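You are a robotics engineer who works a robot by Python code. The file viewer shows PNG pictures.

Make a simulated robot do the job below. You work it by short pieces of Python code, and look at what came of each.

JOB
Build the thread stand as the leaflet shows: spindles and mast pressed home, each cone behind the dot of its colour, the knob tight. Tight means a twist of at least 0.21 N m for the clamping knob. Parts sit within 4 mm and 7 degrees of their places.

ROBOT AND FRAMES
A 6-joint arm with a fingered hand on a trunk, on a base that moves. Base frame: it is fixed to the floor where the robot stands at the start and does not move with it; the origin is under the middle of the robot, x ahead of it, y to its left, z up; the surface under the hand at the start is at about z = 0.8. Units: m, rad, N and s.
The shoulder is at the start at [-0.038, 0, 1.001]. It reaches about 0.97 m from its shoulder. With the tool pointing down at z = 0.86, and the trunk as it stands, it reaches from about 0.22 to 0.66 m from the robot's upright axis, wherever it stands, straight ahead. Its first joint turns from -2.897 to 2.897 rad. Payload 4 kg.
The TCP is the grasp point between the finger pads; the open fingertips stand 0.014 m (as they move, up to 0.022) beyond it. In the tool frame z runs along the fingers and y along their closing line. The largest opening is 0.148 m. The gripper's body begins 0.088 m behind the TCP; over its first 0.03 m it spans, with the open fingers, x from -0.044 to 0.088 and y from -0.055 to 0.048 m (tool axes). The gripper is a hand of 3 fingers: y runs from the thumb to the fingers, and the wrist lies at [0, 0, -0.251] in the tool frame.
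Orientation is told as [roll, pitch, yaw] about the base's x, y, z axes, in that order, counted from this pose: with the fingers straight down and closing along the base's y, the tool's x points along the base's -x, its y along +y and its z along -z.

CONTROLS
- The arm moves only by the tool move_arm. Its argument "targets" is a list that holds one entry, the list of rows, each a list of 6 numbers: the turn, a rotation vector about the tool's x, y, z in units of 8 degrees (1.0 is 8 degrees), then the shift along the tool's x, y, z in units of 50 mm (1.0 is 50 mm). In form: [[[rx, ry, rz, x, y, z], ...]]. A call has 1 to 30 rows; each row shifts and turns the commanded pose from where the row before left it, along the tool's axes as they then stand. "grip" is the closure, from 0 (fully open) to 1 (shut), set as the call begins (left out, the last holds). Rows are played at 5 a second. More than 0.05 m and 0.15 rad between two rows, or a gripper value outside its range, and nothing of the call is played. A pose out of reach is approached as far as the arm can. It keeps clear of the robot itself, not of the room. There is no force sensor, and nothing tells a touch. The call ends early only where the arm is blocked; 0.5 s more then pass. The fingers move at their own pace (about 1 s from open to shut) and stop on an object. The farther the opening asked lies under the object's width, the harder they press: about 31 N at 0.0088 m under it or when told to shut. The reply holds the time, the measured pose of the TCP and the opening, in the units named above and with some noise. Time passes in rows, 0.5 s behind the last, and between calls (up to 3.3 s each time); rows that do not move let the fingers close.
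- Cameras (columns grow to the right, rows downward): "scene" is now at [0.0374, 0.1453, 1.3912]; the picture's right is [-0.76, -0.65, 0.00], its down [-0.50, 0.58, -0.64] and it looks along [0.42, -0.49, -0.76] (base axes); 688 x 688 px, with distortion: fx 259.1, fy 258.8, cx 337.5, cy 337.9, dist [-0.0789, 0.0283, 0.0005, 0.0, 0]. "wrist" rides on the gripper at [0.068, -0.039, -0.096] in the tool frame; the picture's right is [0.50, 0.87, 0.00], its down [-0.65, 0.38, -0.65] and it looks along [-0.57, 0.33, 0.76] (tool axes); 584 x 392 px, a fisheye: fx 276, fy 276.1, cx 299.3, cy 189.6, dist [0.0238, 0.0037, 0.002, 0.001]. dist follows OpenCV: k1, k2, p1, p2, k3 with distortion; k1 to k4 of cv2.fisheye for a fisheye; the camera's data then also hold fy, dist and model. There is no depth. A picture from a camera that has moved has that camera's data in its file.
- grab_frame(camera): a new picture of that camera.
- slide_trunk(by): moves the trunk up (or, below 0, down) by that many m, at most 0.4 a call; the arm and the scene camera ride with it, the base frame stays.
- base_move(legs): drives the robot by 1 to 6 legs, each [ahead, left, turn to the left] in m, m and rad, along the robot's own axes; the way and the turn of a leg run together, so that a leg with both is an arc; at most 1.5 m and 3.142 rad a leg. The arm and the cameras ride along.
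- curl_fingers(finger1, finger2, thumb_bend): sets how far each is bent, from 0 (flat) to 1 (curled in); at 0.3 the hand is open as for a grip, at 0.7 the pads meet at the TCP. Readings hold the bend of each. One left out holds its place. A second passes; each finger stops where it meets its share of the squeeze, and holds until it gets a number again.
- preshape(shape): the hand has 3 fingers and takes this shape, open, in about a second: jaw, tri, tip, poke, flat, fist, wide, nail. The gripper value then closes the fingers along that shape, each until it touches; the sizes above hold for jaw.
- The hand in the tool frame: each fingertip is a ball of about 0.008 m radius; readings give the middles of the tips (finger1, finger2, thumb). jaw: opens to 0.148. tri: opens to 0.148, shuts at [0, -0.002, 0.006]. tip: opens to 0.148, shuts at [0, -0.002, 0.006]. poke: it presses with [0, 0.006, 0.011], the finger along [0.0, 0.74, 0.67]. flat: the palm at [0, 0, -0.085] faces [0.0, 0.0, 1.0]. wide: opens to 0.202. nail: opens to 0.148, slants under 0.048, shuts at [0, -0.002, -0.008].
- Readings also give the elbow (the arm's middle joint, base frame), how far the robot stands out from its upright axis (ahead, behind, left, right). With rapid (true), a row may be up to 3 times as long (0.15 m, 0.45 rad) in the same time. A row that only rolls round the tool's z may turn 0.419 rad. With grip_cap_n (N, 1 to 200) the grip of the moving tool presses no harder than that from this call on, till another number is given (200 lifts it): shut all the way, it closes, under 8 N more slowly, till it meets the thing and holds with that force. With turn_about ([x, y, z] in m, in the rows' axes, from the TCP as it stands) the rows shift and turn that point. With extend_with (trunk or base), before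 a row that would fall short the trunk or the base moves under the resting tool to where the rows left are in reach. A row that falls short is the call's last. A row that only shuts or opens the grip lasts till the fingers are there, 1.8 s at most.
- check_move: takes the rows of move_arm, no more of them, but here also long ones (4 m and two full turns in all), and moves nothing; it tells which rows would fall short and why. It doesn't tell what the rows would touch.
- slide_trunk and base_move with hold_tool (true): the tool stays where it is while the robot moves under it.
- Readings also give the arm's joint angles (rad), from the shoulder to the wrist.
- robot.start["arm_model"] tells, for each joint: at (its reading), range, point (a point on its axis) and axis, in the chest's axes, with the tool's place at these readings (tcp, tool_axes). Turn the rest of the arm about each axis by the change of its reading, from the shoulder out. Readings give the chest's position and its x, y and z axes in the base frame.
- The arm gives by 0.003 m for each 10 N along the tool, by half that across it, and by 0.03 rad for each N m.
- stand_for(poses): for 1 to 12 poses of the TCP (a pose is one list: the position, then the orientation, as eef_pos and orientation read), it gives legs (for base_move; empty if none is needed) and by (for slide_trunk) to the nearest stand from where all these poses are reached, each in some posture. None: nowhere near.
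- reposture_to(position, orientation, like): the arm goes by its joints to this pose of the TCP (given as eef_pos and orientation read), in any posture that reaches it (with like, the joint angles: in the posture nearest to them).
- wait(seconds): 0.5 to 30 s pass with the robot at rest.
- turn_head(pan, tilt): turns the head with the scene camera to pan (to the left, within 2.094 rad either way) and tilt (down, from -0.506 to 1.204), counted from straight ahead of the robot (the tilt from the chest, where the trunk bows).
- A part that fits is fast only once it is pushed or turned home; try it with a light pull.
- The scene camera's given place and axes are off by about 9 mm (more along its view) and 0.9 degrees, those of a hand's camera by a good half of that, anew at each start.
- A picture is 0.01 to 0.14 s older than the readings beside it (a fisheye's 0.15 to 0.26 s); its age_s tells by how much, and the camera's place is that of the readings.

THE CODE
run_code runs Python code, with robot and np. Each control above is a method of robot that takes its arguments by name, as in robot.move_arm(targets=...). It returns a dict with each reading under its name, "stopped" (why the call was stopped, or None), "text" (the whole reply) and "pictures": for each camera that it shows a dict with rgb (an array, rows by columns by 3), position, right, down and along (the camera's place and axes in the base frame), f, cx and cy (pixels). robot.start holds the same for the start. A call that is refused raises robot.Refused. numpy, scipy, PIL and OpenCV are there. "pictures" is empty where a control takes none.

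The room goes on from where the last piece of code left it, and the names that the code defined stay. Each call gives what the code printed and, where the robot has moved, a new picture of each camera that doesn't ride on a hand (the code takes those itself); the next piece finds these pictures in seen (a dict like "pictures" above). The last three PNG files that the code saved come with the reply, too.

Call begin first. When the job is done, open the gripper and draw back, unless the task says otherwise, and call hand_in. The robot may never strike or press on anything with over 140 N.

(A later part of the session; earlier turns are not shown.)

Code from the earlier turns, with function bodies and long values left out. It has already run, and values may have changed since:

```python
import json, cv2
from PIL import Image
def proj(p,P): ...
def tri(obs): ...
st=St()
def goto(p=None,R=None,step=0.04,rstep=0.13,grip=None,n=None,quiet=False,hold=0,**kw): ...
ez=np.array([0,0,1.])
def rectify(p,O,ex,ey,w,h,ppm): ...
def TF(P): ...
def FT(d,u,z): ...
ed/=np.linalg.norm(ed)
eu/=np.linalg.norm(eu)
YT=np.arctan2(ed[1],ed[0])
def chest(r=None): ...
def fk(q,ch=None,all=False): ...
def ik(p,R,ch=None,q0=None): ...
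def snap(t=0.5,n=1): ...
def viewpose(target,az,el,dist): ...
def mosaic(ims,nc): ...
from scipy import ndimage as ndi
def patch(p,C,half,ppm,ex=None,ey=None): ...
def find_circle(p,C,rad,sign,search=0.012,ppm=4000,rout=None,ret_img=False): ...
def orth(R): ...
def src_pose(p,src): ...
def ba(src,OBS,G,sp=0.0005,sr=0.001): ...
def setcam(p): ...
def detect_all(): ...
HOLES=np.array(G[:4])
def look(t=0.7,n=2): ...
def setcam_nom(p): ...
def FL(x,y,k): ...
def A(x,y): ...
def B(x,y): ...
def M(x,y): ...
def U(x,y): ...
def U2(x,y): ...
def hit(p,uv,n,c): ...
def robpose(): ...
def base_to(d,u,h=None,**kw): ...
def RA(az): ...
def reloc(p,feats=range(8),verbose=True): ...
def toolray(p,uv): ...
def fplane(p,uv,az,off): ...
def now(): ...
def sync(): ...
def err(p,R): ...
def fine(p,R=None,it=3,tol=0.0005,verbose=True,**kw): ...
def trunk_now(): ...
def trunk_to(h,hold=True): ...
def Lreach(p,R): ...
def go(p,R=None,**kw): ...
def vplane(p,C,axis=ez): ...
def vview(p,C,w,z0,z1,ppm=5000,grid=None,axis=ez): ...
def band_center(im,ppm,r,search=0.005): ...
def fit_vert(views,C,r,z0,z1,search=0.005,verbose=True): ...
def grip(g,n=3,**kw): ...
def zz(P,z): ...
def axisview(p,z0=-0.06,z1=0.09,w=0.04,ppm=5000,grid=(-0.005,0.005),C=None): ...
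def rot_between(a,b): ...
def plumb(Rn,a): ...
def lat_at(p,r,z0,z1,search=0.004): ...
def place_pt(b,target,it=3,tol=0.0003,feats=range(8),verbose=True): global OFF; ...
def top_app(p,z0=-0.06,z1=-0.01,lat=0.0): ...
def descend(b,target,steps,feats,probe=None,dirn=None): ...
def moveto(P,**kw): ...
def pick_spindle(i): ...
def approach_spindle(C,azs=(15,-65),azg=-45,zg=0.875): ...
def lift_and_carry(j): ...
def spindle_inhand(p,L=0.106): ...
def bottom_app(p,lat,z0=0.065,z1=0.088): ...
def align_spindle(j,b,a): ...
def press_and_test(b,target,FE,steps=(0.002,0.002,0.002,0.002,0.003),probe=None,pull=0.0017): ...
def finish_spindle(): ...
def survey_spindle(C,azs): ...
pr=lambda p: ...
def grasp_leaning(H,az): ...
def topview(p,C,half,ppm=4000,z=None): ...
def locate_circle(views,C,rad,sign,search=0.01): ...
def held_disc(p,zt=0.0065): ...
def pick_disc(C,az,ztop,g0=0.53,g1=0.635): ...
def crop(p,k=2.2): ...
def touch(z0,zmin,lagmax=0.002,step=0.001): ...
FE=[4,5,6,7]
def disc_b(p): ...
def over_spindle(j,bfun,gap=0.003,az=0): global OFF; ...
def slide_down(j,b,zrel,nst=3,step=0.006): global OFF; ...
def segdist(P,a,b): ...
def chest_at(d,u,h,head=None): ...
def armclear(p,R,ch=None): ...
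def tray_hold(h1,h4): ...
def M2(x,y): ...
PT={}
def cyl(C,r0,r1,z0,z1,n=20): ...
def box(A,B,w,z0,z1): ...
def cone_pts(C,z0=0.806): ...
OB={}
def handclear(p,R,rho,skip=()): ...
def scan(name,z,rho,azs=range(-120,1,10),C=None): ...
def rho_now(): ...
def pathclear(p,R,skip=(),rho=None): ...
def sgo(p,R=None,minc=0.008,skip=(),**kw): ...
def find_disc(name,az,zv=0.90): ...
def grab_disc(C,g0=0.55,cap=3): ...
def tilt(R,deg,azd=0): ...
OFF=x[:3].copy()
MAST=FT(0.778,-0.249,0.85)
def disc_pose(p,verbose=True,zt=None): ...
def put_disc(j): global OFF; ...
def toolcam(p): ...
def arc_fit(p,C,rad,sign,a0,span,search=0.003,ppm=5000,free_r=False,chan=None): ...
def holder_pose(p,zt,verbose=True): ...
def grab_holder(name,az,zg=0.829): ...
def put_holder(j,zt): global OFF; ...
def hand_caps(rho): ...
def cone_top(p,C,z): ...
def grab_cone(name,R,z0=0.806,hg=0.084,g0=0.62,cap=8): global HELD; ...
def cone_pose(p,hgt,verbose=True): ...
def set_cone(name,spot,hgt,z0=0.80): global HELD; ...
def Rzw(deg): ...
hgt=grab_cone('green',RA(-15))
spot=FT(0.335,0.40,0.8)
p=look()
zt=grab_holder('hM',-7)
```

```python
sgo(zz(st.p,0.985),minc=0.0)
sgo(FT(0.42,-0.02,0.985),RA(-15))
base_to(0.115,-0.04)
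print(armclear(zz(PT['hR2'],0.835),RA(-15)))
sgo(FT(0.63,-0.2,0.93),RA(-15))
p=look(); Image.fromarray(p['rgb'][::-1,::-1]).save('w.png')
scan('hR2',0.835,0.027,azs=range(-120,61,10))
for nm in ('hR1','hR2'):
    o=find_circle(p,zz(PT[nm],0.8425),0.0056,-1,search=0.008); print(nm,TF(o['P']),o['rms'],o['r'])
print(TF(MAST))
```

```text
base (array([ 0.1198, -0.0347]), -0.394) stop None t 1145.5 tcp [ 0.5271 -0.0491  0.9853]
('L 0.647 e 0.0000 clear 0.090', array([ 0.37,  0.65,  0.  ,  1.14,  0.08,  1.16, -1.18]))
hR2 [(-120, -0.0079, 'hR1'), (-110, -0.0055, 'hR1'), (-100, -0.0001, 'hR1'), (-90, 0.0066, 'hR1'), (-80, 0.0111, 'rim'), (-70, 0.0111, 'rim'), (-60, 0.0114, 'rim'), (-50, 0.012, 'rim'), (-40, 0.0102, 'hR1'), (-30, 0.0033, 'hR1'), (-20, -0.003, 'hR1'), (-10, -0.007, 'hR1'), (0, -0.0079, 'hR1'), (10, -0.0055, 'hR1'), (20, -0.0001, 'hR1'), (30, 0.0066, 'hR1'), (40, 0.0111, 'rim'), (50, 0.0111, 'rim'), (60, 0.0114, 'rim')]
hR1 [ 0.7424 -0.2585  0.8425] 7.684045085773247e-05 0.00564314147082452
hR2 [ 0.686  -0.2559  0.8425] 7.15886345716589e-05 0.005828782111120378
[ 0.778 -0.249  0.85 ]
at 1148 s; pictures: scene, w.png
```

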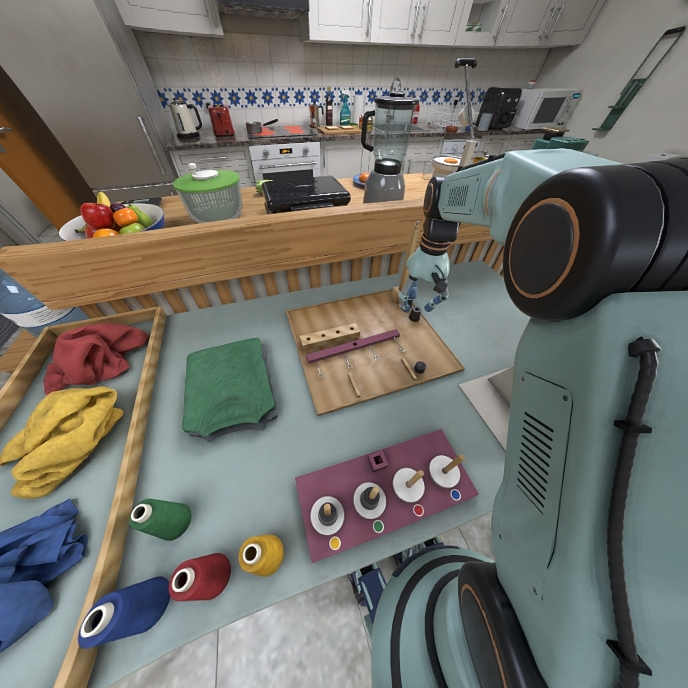

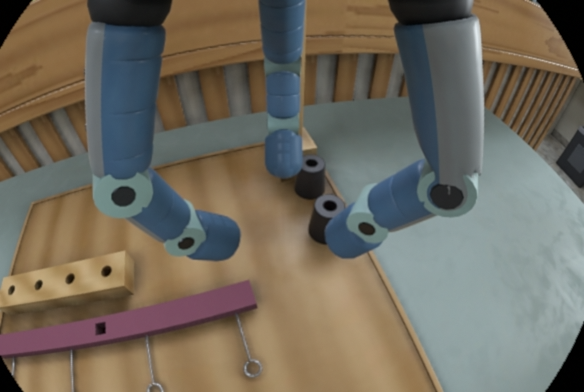

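```python
PT['hR2']=o['P']
grip(0.73,n=2)
sgo(FT(0.65,-0.24,0.90),RA(-60))
zt=grab_holder('hR2',-60); print(zt)
```

```text
grip 0.73 open 0.04 tips [ 24.1  13.7   5.  -23.3  13.    4.9   0.2 -28.    6. ] stop None
grip 0.73 open 0.0406 tips [ 24.1  13.7   5.  -23.9  14.1   6.4   0.2 -28.    6. ] stop None
[ 0.6866 -0.2555  0.8425] 6.896301495079873e-05 0.005904328867037858
top [ 0.07  0.28 -6.19] hole r 5.97 rim [ 0.17  0.17 -6.19] 13.23 bottom [ 0.81 -0.24 29.81] 0.05
grip 1.0 open 0.0235 tips [ 18.2  10.2   4.7 -15.8  10.3   4.8  -0.5 -17.1   5.5] stop None
top [ 0.13  2.13 -6.19] hole r 6.06 rim [ 0.14  2.07 -6.19] 13.43 bottom [ 0.78  1.38 29.81] 0.04
0.0239 [[0.0171, 0.01, 0.0049], [-0.0158, 0.0103, 0.0048], [-0.0005, -0.0171, 0.0055]]
top [-0.18  1.98 -6.19] hole r 6.03 rim [-0.27  2.09 -6.19] 13.5 bottom [ 0.73  1.48 29.81] 0.05
-0.006189681171496986
at 1161 s; pictures: scene, g.png
```

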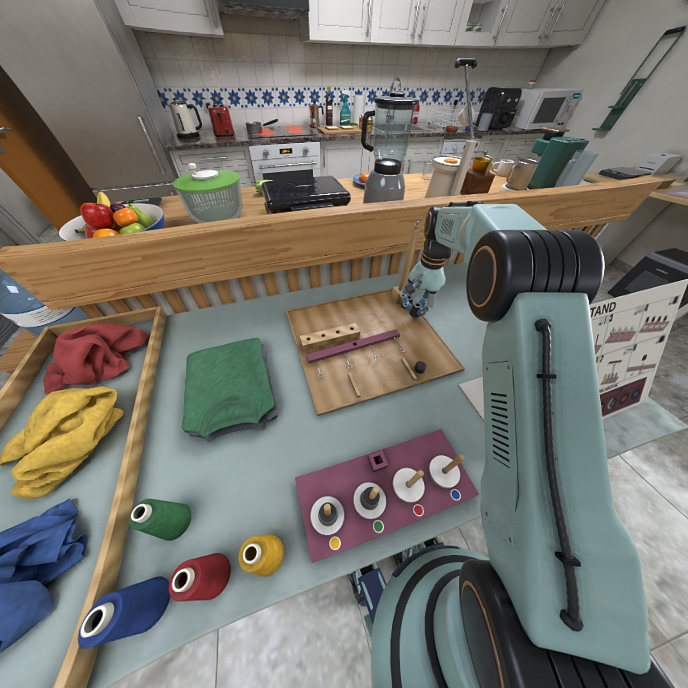

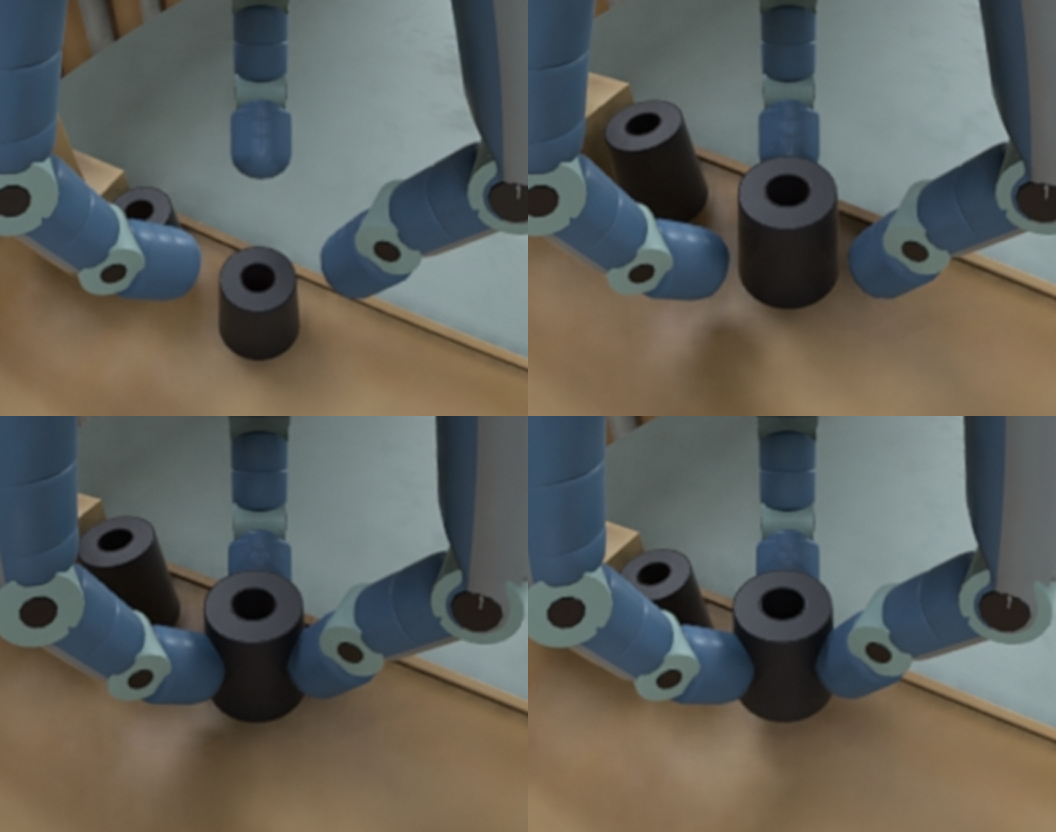

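```python
zt=-0.0075
sgo(FT(0.675,-0.245,0.90),step=0.02,minc=0.0)
sgo(FT(0.62,-0.12,0.985),RA(-20))
sgo(FT(0.50,-0.03,0.985),RA(0))
base_to(0.015,-0.02)
put_holder(2,zt)
```

```text
base (array([ 0.0139, -0.0206]), -0.39) stop None t 1166.3 tcp [ 0.394  -0.0168  0.9834]
top [ 0.65  1.33 -7.5 ] hole r 5.83 rim [ 0.63  1.47 -7.5 ] 13.31 bottom [ 1.14  0.95 28.5 ] 0.03
 e [-0.81  4.77  7.21]
 e [ 0.55 -0.2   0.16]
top [ 1.13  1.17 -7.5 ] hole r 5.82 rim [ 1.06  1.36 -7.5 ] 13.26 bottom [ 1.62  1.16 28.5 ] 0.09
  e [ 0.4 -1.8 71.7] True
  e [ 0.1 -1.  47.6] True
  e [-0.6 -0.9 23.3] True
  end e [-0.1 -0.1 -0.3] lag [-0.1  0.5  1.2] True
grip 0.7 open 0.0459 tips [ 26.2  14.9   5.9 -25.3  15.    5.7  -0.1 -30.9   5.9] stop None
at 1183 s; pictures: scene, m.png
```

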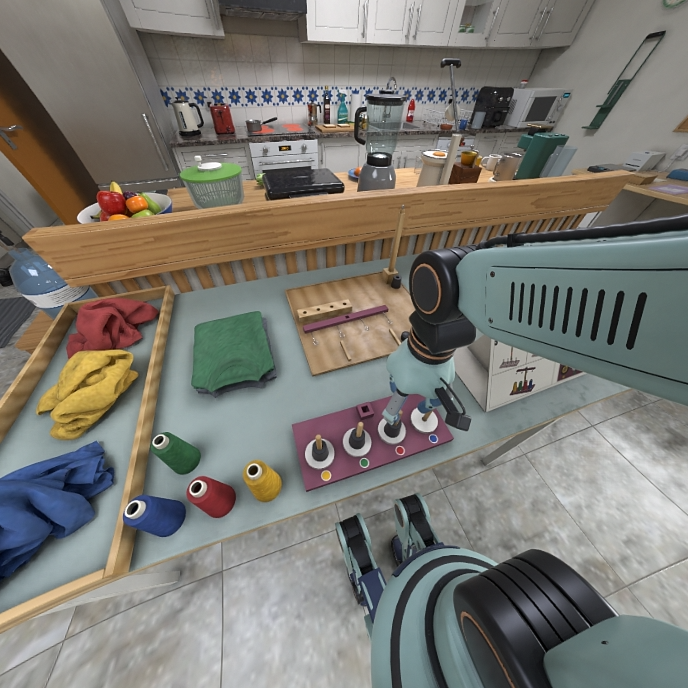

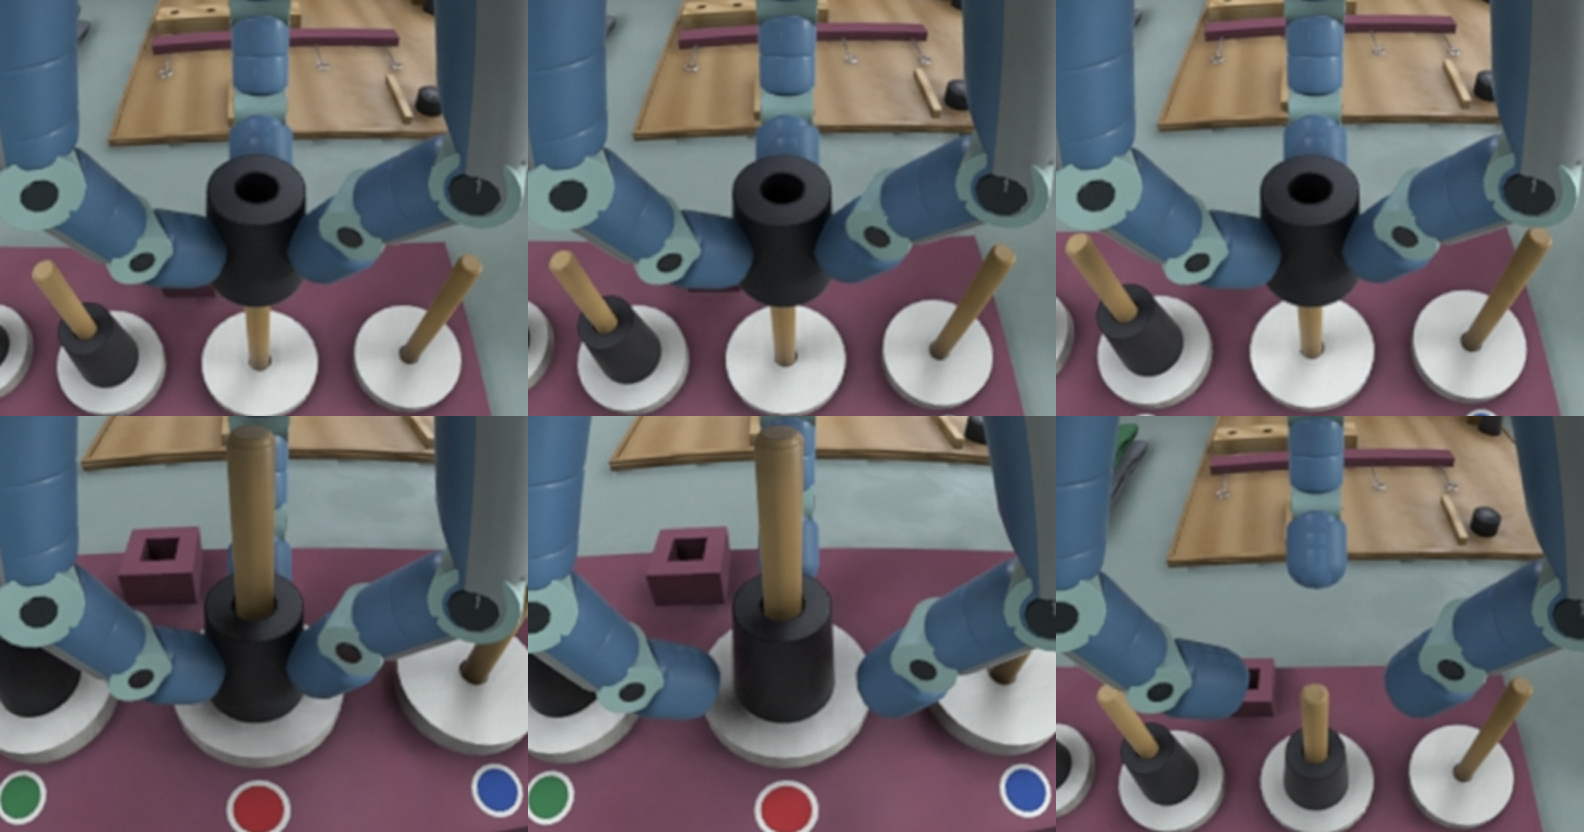

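```python
sgo(zz(st.p,0.96),minc=0.0)
grip(0.5,n=2)
SV=[]
for (d,u,z,az) in [(0.365,0.018,0.90,0),(0.375,-0.02,0.90,-50),(0.375,0.055,0.90,50),(0.40,0.018,0.93,0),(0.33,0.018,0.95,0)]:
    sgo(FT(d,u,0.95),RA(az),minc=0.004); sgo(FT(d,u,z),RA(az),minc=0.004)
    p=look(); x=reloc(p,FE); SV.append((p,x))
    sgo(zz(st.p,0.95),minc=0.004)
ims=[topview(p,FT(0.33,0.018,0.84),0.035,ppm=6000) for p,_ in SV]
Image.fromarray(mosaic(ims,3)).save('m.png')
Image.fromarray(mosaic([p['rgb'][::-1,::-1] for p,_ in SV],3)).save('w.png')
```

```text
grip 0.5 open 0.074 tips [ 39.7  22.    4.7 -40.1  22.1   6.    0.  -45.    6.2] stop None
reloc: too few []
reloc: too few []
reloc: too few []
reloc: too few []
reloc: too few []
at 1203 s; pictures: scene, m.png, w.png
```

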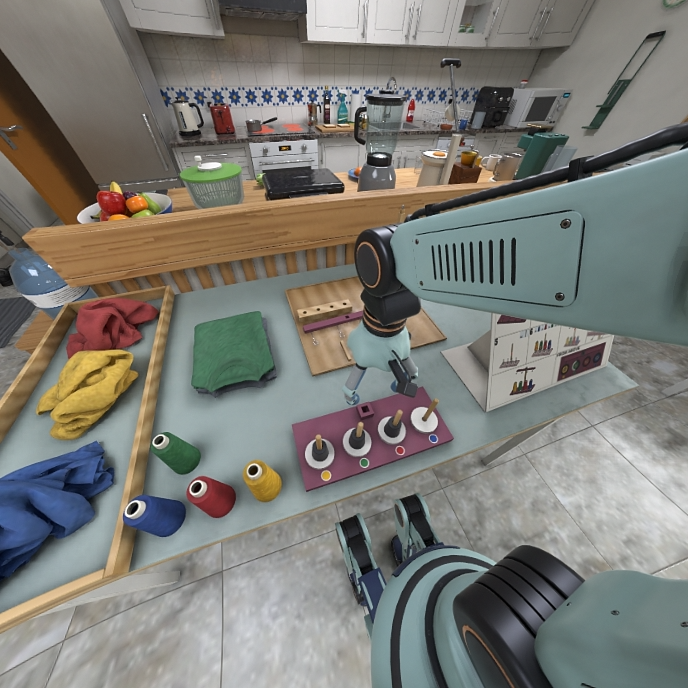

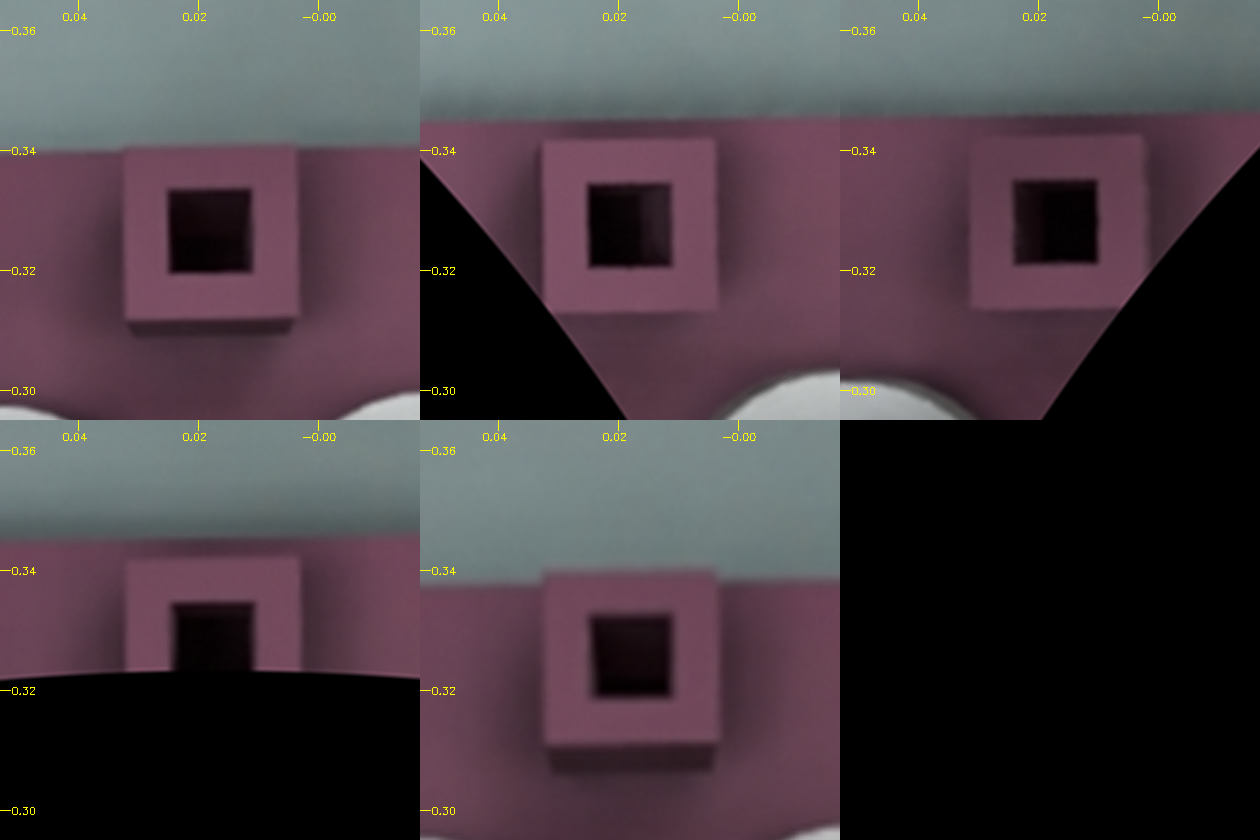

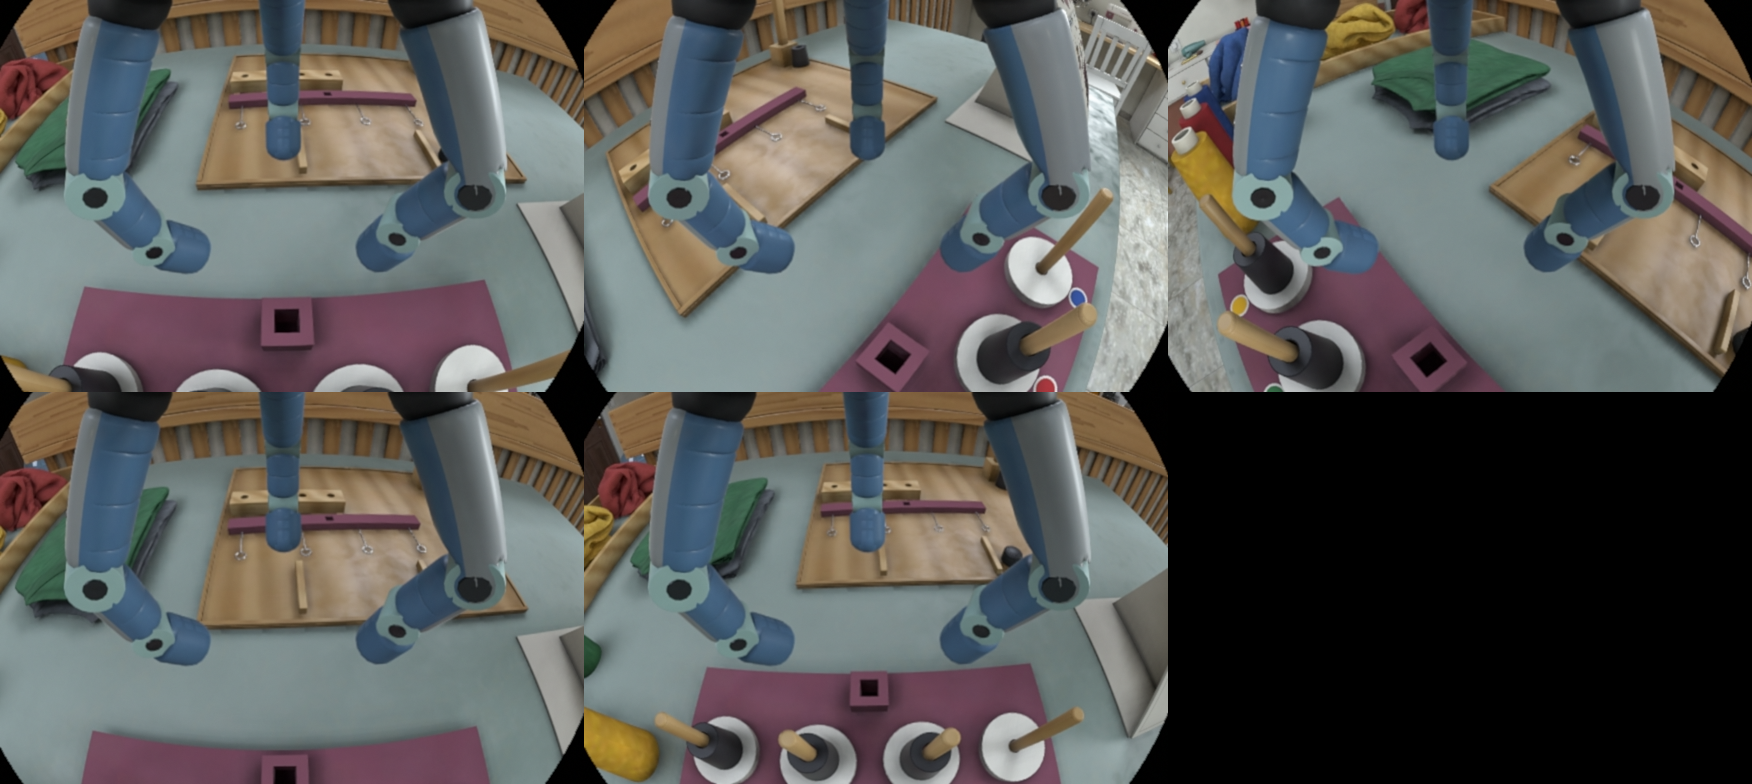

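```python
def sq_fit(p,C,a,yaw,sign=-1,search=0.002,sides=(0,1,2,3),frac=0.7,free_a=True,it=3):
    """square of half-size a on the horizontal plane through C; yaw counted from ed; sign -1: dark inside"""
    C=np.array(C,float); img=p['rgb'].astype(np.float32); rs=np.linspace(-search,search,61); ts=np.linspace(-frac,frac,11)
    for _ in range(it):
        A=[];b=[]
        for k in sides:
            an=YT+yaw+k*np.pi/2; n=np.array([np.cos(an),np.sin(an),0]); t=np.cross(ez,n)
            P=C+ts[:,None,None]*a*t+(a+rs)[None,:,None]*n
            uv=proj(p,P.reshape(-1,3)).astype(np.float32).reshape(len(ts),len(rs),2)
            pr=cv2.remap(img,uv[...,0],uv[...,1],cv2.INTER_CUBIC); pr=ndi.gaussian_filter1d(pr,1.5,axis=1)
            gr=np.linalg.norm(np.gradient(pr,axis=1),axis=2) if sign==0 else -sign*np.gradient(pr.mean(2),axis=1)
            gw=np.clip(gr-0.6*gr.max(1,keepdims=True),0,None)+1e-9; re=(gw*rs).sum(1)/gw.sum(1)
            for tt,r_ in zip(ts,re): A.append([n[0],n[1],-tt*a,1.0 if free_a else 0.]); b.append(r_)
        A=np.array(A); b=np.array(b); ww=np.ones(len(b))
        for _ in range(5):
            s=np.linalg.lstsq(A*ww[:,None],b*ww,rcond=None)[0]; res=b-A@s; ww=1/np.sqrt(1+(res/0.00015)**2)
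        C[:2]+=s[:2]; yaw+=s[2]; a+=s[3]
    return C,a,yaw,float(np.median(np.abs(res)))
ob=[]
for i in (0,1,2,4):
    p=SV[i][0]; C,a,yw,e=sq_fit(p,FT(0.327,0.0178,0.84),0.0071,0.013); ob.append((p,proj(p,C)[0])); print(TF(C),round(2*a*1000,2),round(np.degrees(yw),2),round(e*1000,3))
X,e=tri(ob); print(TF(X),e)
for i in (0,1,2,4):
    p=SV[i][0]; C,a,yw,e=sq_fit(p,X,0.0071,0.013); print(TF(C),round(2*a*1000,2),round(np.degrees(yw),2),round(e*1000,3))
    C,a,yw,e=sq_fit(p,X,0.0145,0.013,sign=0,search=0.0012); print('   outer',TF(C),round(2*a*1000,2),round(np.degrees(yw),2),round(e*1000,3))
print(TF(OFF), TF(np.mean(HOLES,0)))
```

```text
[0.3266 0.018  0.84  ] 14.0 1.1 0.04
[0.3275 0.0181 0.84  ] 13.94 0.85 0.042
[0.3281 0.0172 0.84  ] 13.9 0.74 0.032
[0.3257 0.0178 0.84  ] 13.64 0.31 0.045
[0.3278 0.0177 0.8354] [array([-0.4, -0.1]), array([ 0.7, -0.5]), array([ 0.4, -0.6]), array([-0.1,  0.4])]
[0.3279 0.018  0.8354] 14.42 1.14 0.04
   outer [0.3277 0.0179 0.8354] 29.85 0.92 0.055
[0.3277 0.0173 0.8354] 14.35 0.81 0.042
   outer [0.3276 0.0173 0.8354] 29.72 0.7 0.041
[0.3282 0.0179 0.8354] 14.32 0.73 0.036
   outer [0.3281 0.0176 0.8354] 29.9 0.31 0.11
[0.3274 0.0178 0.8354] 13.95 0.28 0.046
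   outer [0.3274 0.0178 0.8354] 29.62 0.76 0.092
[ 0.0019 -0.0005  0.0013] [0.2688 0.0176 0.8161]
at 1203 s; pictures: none, as the robot has not moved
```

```python
SOCK=FT(0.3264,0.0182,0.836); SOCKYAW=np.radians(0.76)
sgo(zz(st.p,0.985),minc=0.0)
sgo(FT(0.44,-0.03,0.985),RA(-15))
base_to(0.115,-0.07)
grip(0.45,n=2)
MV=[]
for (d,u,z,az) in [(0.66,-0.22,0.90,-35),(0.67,-0.27,0.90,35),(0.70,-0.17,0.90,-70)]:
    print(armclear(FT(d,u,z),RA(az)))
    sgo(FT(d,u,z),RA(az),minc=0.01); MV.append(look())
Image.fromarray(mosaic([p['rgb'][::-1,::-1] for p in MV],3)).save('w.png')
Image.fromarray(mosaic([topview(p,FT(0.765,-0.25,0.852),0.05,ppm=5000) for p in MV],3)).save('m.png')
```

```text
base (array([ 0.1131, -0.0766]), -0.403) stop None t 1206.7 tcp [ 0.5378 -0.0818  0.9849]
grip 0.45 open 0.0805 tips [ 41.7  23.9   5.2 -42.   24.1   5.6  -0.4 -48.9   7. ] stop None
('L 0.625 e 0.0000 clear 0.119', array([ 0.27,  0.47,  0.  ,  1.27,  0.06,  1.2 , -0.72]))
('L 0.647 e 0.0000 clear 0.101', array([ 0.35,  0.54,  0.  ,  1.14,  0.07,  1.26, -2.02]))
('L 0.653 e 0.0000 clear 0.110', array([ 0.17,  0.55,  0.  ,  1.11,  0.04,  1.28, -0.  ]))
at 1218 s; pictures: scene, w.png, m.png
```

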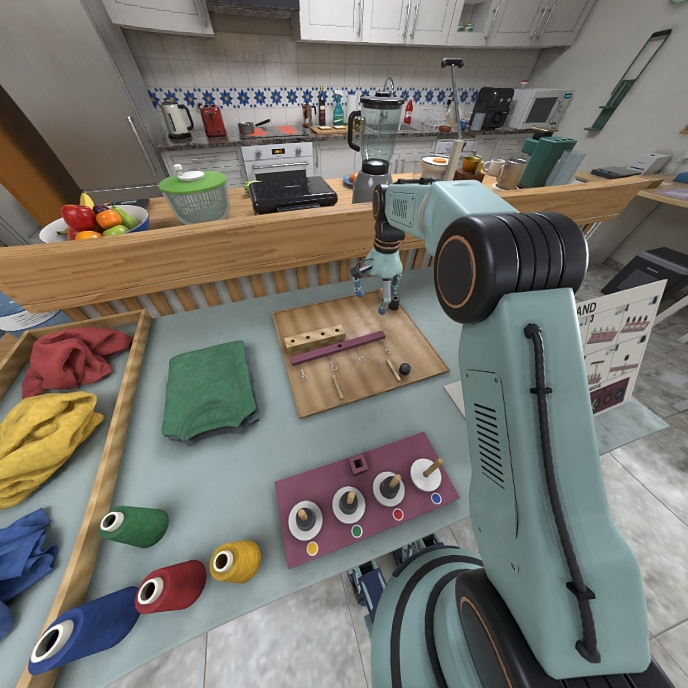

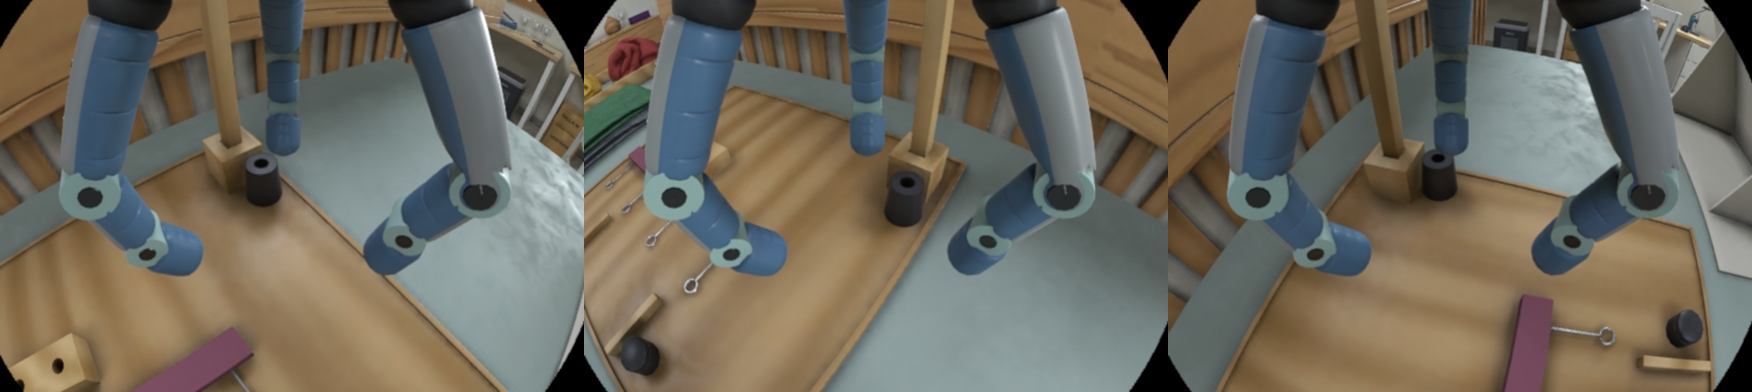

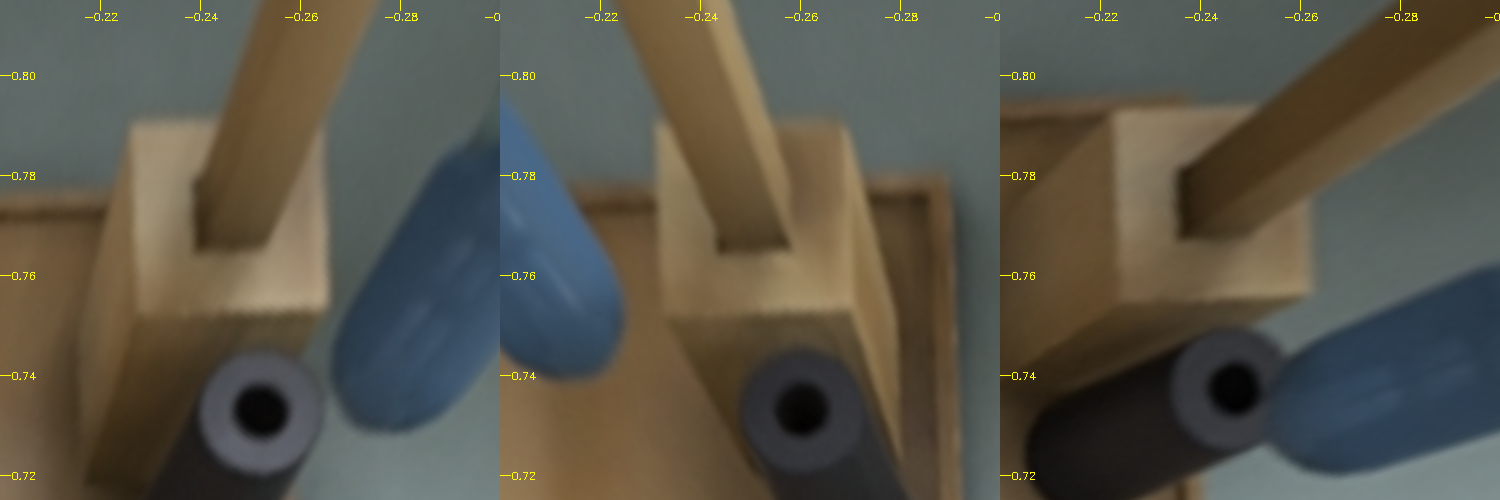

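```python
PT['hR1']=locate_circle(MV,zz(PT['hR1'],0.8425),0.0056,-1,search=0.006)
MAST=FT(0.779,-0.249,0.85)
ta=np.radians(2.0); tdir=ed*np.cos(ta)+eu*np.sin(ta)
OB['block']=box(MAST-tdir*0.02,MAST+tdir*0.02,0.04,0.806,0.846)
OB['mast']=box(MAST-tdir*0.007,MAST+tdir*0.007,0.015,0.846,1.07)
res=[]
for tl in (10,15,20,25):
  for azd in (-40,-20,0,20):
    for az in (-75,-65,-55,-45):
        R=tilt(RA(az),tl,azd); P=zz(PT['hR1'],0.832)-R[:,2]*0.006
        res.append((handclear(P,R,0.025,('hR1',)),tl,azd,az))
res.sort(key=lambda x:-x[0][0]); print(res[:15])
for tl in (10,15,20): print([r for r in res if r[1]==tl][:3])
```

```text
[ 0.7423 -0.2573  0.8425] 0.0058 50 0.11
   [ 0.7419 -0.2565  0.8425] 0.0056 28 0.1
   [ 0.7418 -0.2571  0.8425] 0.0055 32 0.12
 -> [ 0.7416 -0.2567  0.843 ] [array([ 0.1, -0.2]), array([-0.1,  0.1]), array([-0.1,  0.1])]
[((-0.0016, 'block'), 25, 20, -55), ((-0.0026, 'block'), 25, 0, -55), ((-0.0031, 'block'), 25, -20, -55), ((-0.0034, 'block'), 25, 20, -45), ((-0.0035, 'block'), 20, 0, -45), ((-0.0035, 'block'), 20, 20, -55), ((-0.0037, 'block'), 15, 0, -45), ((-0.0037, 'block'), 20, 0, -55), ((-0.0037, 'block'), 25, 0, -45), ((-0.0038, 'block'), 15, -20, -45), ((-0.0038, 'block'), 20, 20, -45), ((-0.0038, 'block'), 25, -40, -55), ((-0.0039, 'block'), 20, -40, -55), ((-0.0039, 'block'), 20, -20, -55), ((-0.0041, 'block'), 10, -40, -45)]
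[((-0.0041, 'block'), 10, -40, -45), ((-0.0041, 'block'), 10, -20, -45), ((-0.0041, 'block'), 10, 20, -45)]
[((-0.0037, 'block'), 15, 0, -45), ((-0.0038, 'block'), 15, -20, -45), ((-0.0041, 'block'), 15, 20, -45)]
[((-0.0035, 'block'), 20, 0, -45), ((-0.0035, 'block'), 20, 20, -55), ((-0.0037, 'block'), 20, 0, -55)]
at 1218 s; pictures: none, as the robot has not moved
```

```python
OB['hR1']=cyl(PT['hR1'],0.016,0.0132,0.806,0.843)
res=[]
for tl in (15,20,25):
  for azd in (-10,10):
    for az in (-65,-58,-50):
      for s_ in (0.003,0.005,0.007):
        for rho in (0.026,0.029):
          R=tilt(RA(az),tl,azd); P=zz(PT['hR1'],0.831)-R[:,2]*0.006-tdir*s_
          res.append((handclear(P,R,rho,('hR1',)),handclear(P,R,rho,[k for k in OB if k!='hR1'])[0],tl,azd,az,s_,rho))
res.sort(key=lambda x:-min(x[0][0],x[1]+0.002)); 
for r in res[:15]: print(r)
R=tilt(RA(-58),20,10); print(armclear(zz(PT['hR1'],0.835),R))
```

```text
((0.0038, 'block'), 0.0024, 25, 10, -50, 0.007, 0.029)
((0.0035, 'block'), 0.0018, 25, -10, -50, 0.007, 0.029)
((0.0033, 'block'), 0.002, 20, -10, -50, 0.007, 0.029)
((0.0032, 'block'), 0.0026, 20, 10, -50, 0.007, 0.029)
((0.0031, 'block'), 0.0023, 15, -10, -50, 0.007, 0.029)
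((0.0029, 'block'), 0.0025, 15, 10, -50, 0.007, 0.029)
((0.0026, 'block'), 0.0033, 25, 10, -50, 0.005, 0.029)
((0.0024, 'block'), 0.003, 25, 10, -58, 0.007, 0.029)
((0.0023, 'block'), 0.0004, 25, -10, -58, 0.007, 0.026)
((0.0022, 'block'), 0.0027, 25, -10, -50, 0.005, 0.029)
((0.0028, 'block'), 0.0002, 25, 10, -58, 0.007, 0.026)
((0.0021, 'block'), 0.0036, 20, 10, -50, 0.005, 0.029)
((0.002, 'block'), 0.003, 20, -10, -50, 0.005, 0.029)
((0.002, 'block'), 0.0031, 25, -10, -58, 0.007, 0.029)
((0.0019, 'block'), 0.0034, 15, -10, -50, 0.005, 0.029)
('L 0.618 e 0.0000 clear 0.073', array([ 0.35,  0.58,  0.  ,  1.31,  0.34,  0.77, -0.58]))
at 1218 s; pictures: none, as the robot has not moved
```

```python
grip(0.70,n=2)
Rt=tilt(RA(-50),20,10); P=zz(PT['hR1'],0.831)-Rt[:,2]*0.006-tdir*0.006
print(handclear(P,Rt,0.029,[k for k in OB if k!='mast']))
sgo(FT(0.68,-0.22,0.90),RA(-50))
sgo(P-Rt[:,2]*0.05,Rt,minc=0.004); fine(P-Rt[:,2]*0.05,it=1)
p=look(); o=find_circle(p,zz(PT['hR1'],0.8425),0.0056,-1,search=0.006); print(TF(o['P']),o['rms'],o['r'])
P=zz(o['P'],0.831)-Rt[:,2]*0.006-tdir*0.006
print(pathclear(P,Rt))
moveto(P-Rt[:,2]*0.02,step=0.01); p1=look(0.5,1)
moveto(P,step=0.005); p2=look(); o=find_circle(p2,zz(PT['hR1'],0.8425),0.0056,-1,search=0.006); print(TF(o['P']),o['rms'],o['r'],st.r['fingertips'])
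Image.fromarray(mosaic([crop(x,1.6) for x in (p,p1,p2)],3)).save('g.png')
```

```text
grip 0.7 open 0.0448 tips [ 25.4  13.8   6.1 -25.5  14.6   6.6   0.  -29.9   6.3] stop None
(0.0221, 'mast')
fine it 0 err [ 0.68 -0.49 -0.33] [-0.0006 -0.0013 -0.0053]
[ 0.7414 -0.2565  0.8425] 5.7931776384915055e-05 0.005876658751639988
(0.003, 'block')
[ 0.7423 -0.2572  0.8425] 0.0001300311276347843 0.005913385441727705 [[0.0265, 0.0149, 0.006], [-0.0255, 0.0146, 0.0066], [0.0, -0.0299, 0.0063]]
at 1226 s; pictures: scene, g.png
```

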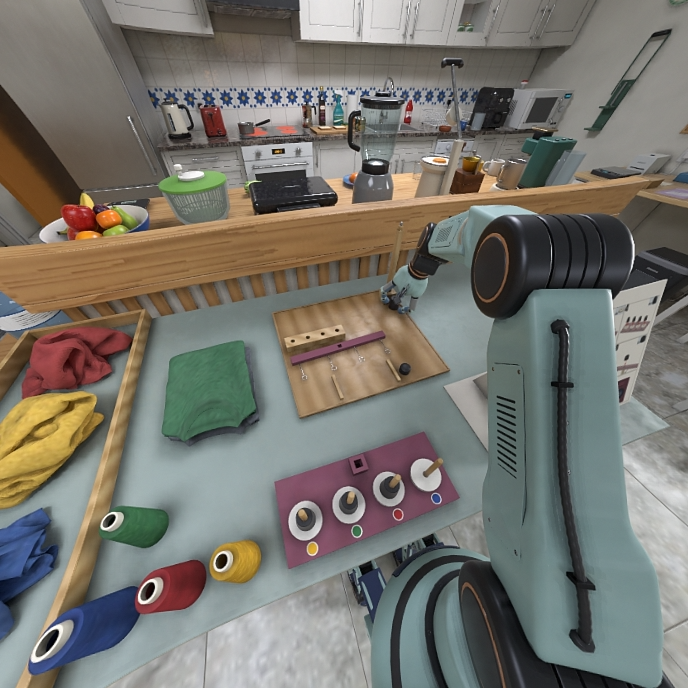

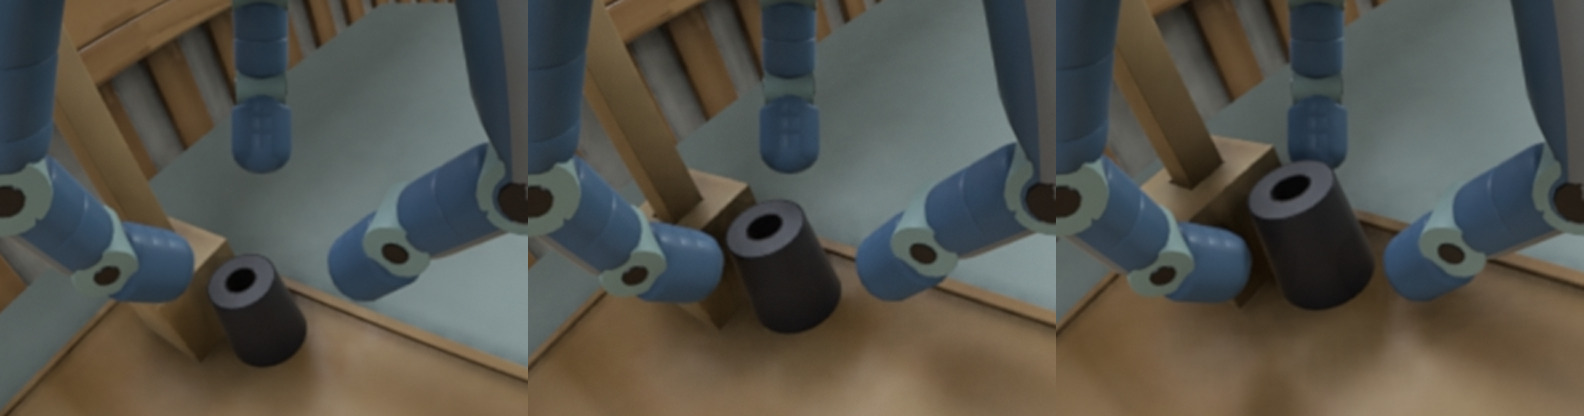

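```python
grip(0.77,n=3,grip_cap_n=3); goto(st.p+tdir*0.003-ez*0.001,quiet=True); p0=look(0.5,1)
grip(1.0,n=6,grip_cap_n=3); p1=look(0.5,1)
go(st.p-tdir*0.012+ez*0.001,step=0.003,quiet=True); p2=look(0.5,1)
print(st.r['opening'],st.r['fingertips'])
for p in (p0,p1,p2):
    o=find_circle(p,zz(p['fp']+p['fR'][:,2]*0.006,0.8425),0.0056,-1,search=0.008); print(TF(o['P']),o['rms'],o['r'],TF(p['fp']))
Image.fromarray(mosaic([crop(x,1.6) for x in (p0,p1,p2)],3)).save('g.png')
```

```text
grip 0.77 open 0.0336 tips [ 21.4  13.4   5.4 -20.7  12.2   5.8  -0.5 -25.2   6.2] stop None
grip 1.0 open 0.0259 tips [ 17.8   9.6   5.6 -18.3   9.8   5.8  -0.5 -19.8   4.4] stop None
0.0257 [[0.0187, 0.0102, 0.0061], [-0.0181, 0.0111, 0.0065], [0.0008, -0.0201, 0.0055]]
[ 0.7404 -0.2552  0.8425] 0.00011297753155260358 0.005826137297148598 [ 0.7361 -0.2572  0.8354]
[ 0.7401 -0.2556  0.8425] 9.720526956348655e-05 0.0059479993492572445 [ 0.7361 -0.2572  0.8354]
[ 0.7309 -0.2567  0.8425] 0.00013331051229507768 0.006170920839530848 [ 0.7248 -0.2571  0.8373]
at 1233 s; pictures: scene, g.png
```

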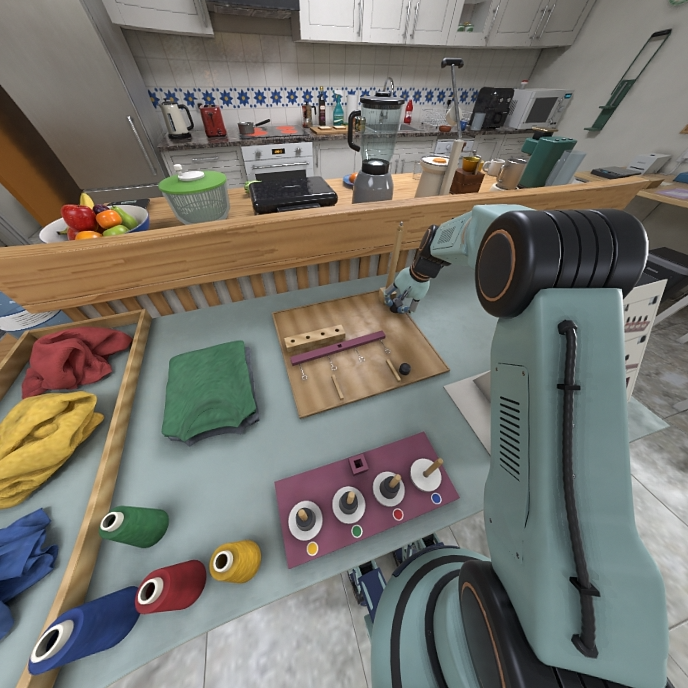

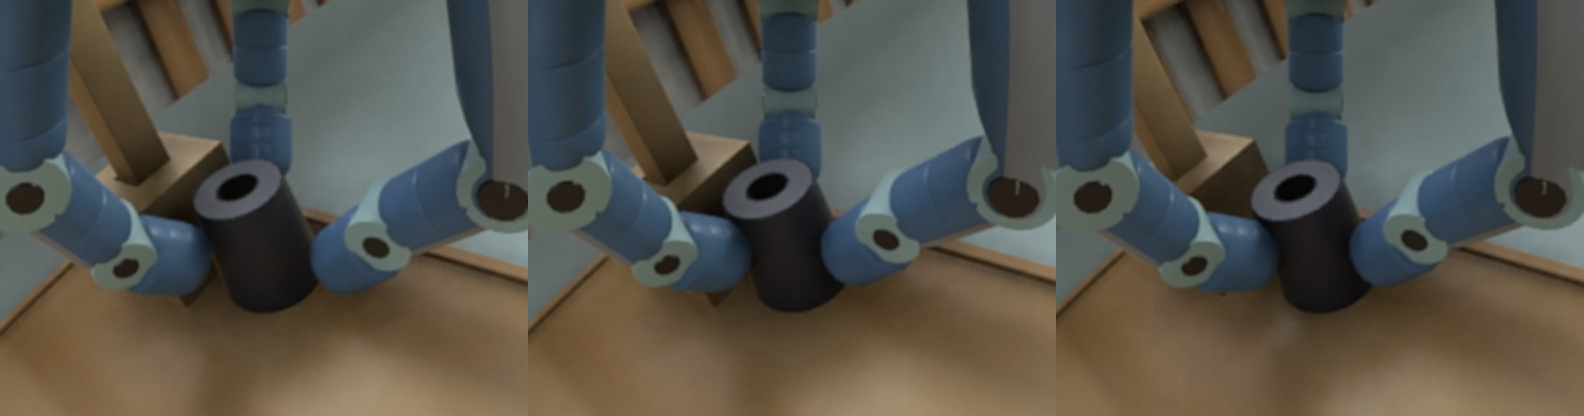

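```python
go(st.p+ez*0.004,quiet=True)
go(st.p-ed*0.04+eu*0.025,step=0.012,quiet=True); p0=look(0.5,1)
moveto(zz(now()[0],0.8352),step=0.003); p1=look(0.5,1)
grip(0.70,n=4); p2=look()
o=find_circle(p2,zz(p2['fp']+p2['fR'][:,2]*0.006,0.8425),0.0056,-1,search=0.008); print(TF(o['P']),o['rms'],o['r'])
PT['hR1']=o['P']; OB['hR1']=cyl(PT['hR1'],0.016,0.0132,0.806,0.843)
go(st.p-Rt[:,2]*0.02+ez*0.025,step=0.012,quiet=True); p3=look(0.5,1)
Image.fromarray(mosaic([crop(x,1.4) for x in (p0,p1,p2,p3)],4)).save('g.png')
scan('hR1',0.835,0.027,azs=range(-120,1,15))
```

```text
grip 0.7 open 0.0442 tips [ 25.9  14.6   6.2 -26.2  15.6   5.7  -0.2 -30.1   5.7] stop None
[ 0.6897 -0.2304  0.8425] 0.00011908709149775006 0.005942089294045451
hR1 [(-120, 0.0135, 'block'), (-105, 0.0173, 'block'), (-90, 0.0224, 'rim'), (-75, 0.0228, 'rim'), (-60, 0.0246, 'rim'), (-45, 0.0274, 'block'), (-30, 0.02, 'block'), (-15, 0.0154, 'block'), (0, 0.0135, 'block')]
at 1240 s; pictures: scene, g.png
```

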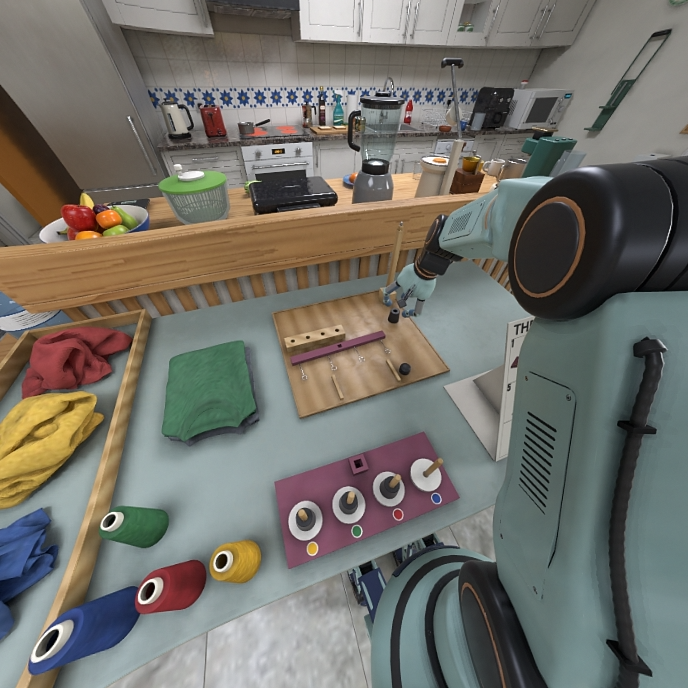

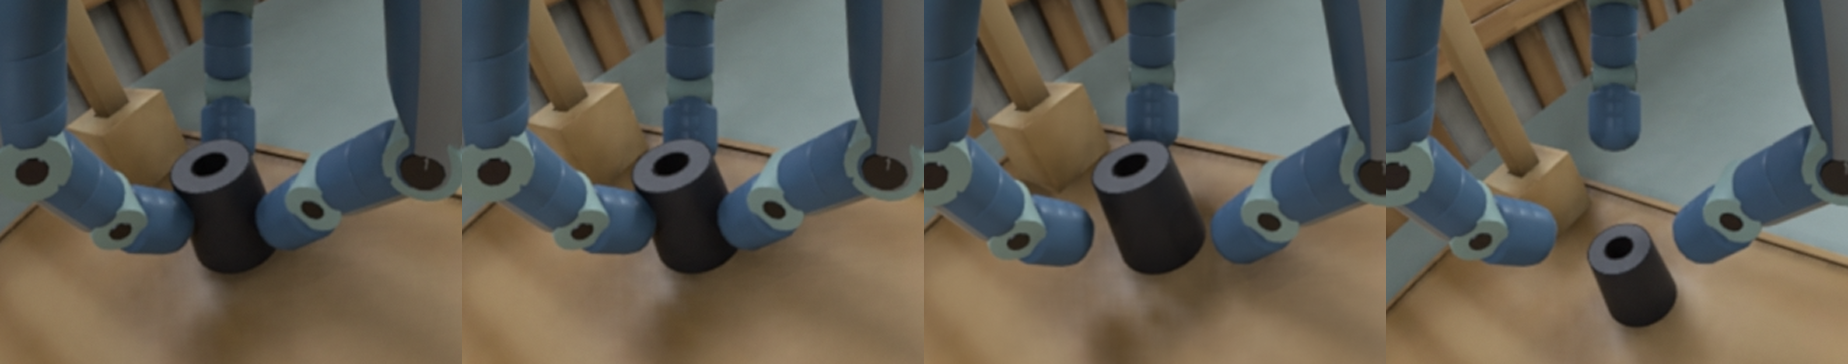

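```python
zt=grab_holder('hR1',-45); print(zt)
```

```text
grip 0.73 open 0.0392 tips [ 24.5  14.2   6.  -23.8  13.5   5.8  -0.5 -28.2   6.8] stop None
[ 0.6894 -0.2303  0.8425] 5.807576061292111e-05 0.005972462299977117
top [ 0.86 -0.62 -8.45] hole r 5.98 rim [ 0.68 -0.64 -8.45] 13.08 bottom [ 1.29 -0.85 27.55] 0.04
grip 1.0 open 0.0213 tips [ 15.3  10.8   6.7 -17.7  10.    6.2   0.3 -19.4   6. ] stop None
top [-0.51  0.5  -8.45] hole r 6.0 rim [-0.68  0.43 -8.45] 13.13 bottom [ 0.29  0.38 27.55] 0.04
0.0216 [[0.0172, 0.0096, 0.0059], [-0.0167, 0.0102, 0.0062], [0.0003, -0.0194, 0.006]]
top [-0.12  0.44 -8.45] hole r 5.96 rim [-0.32  0.24 -8.45] 13.02 bottom [ 0.6   0.5  27.55] 0.04
-0.008451797647743398
at 1250 s; pictures: scene, g.png
```

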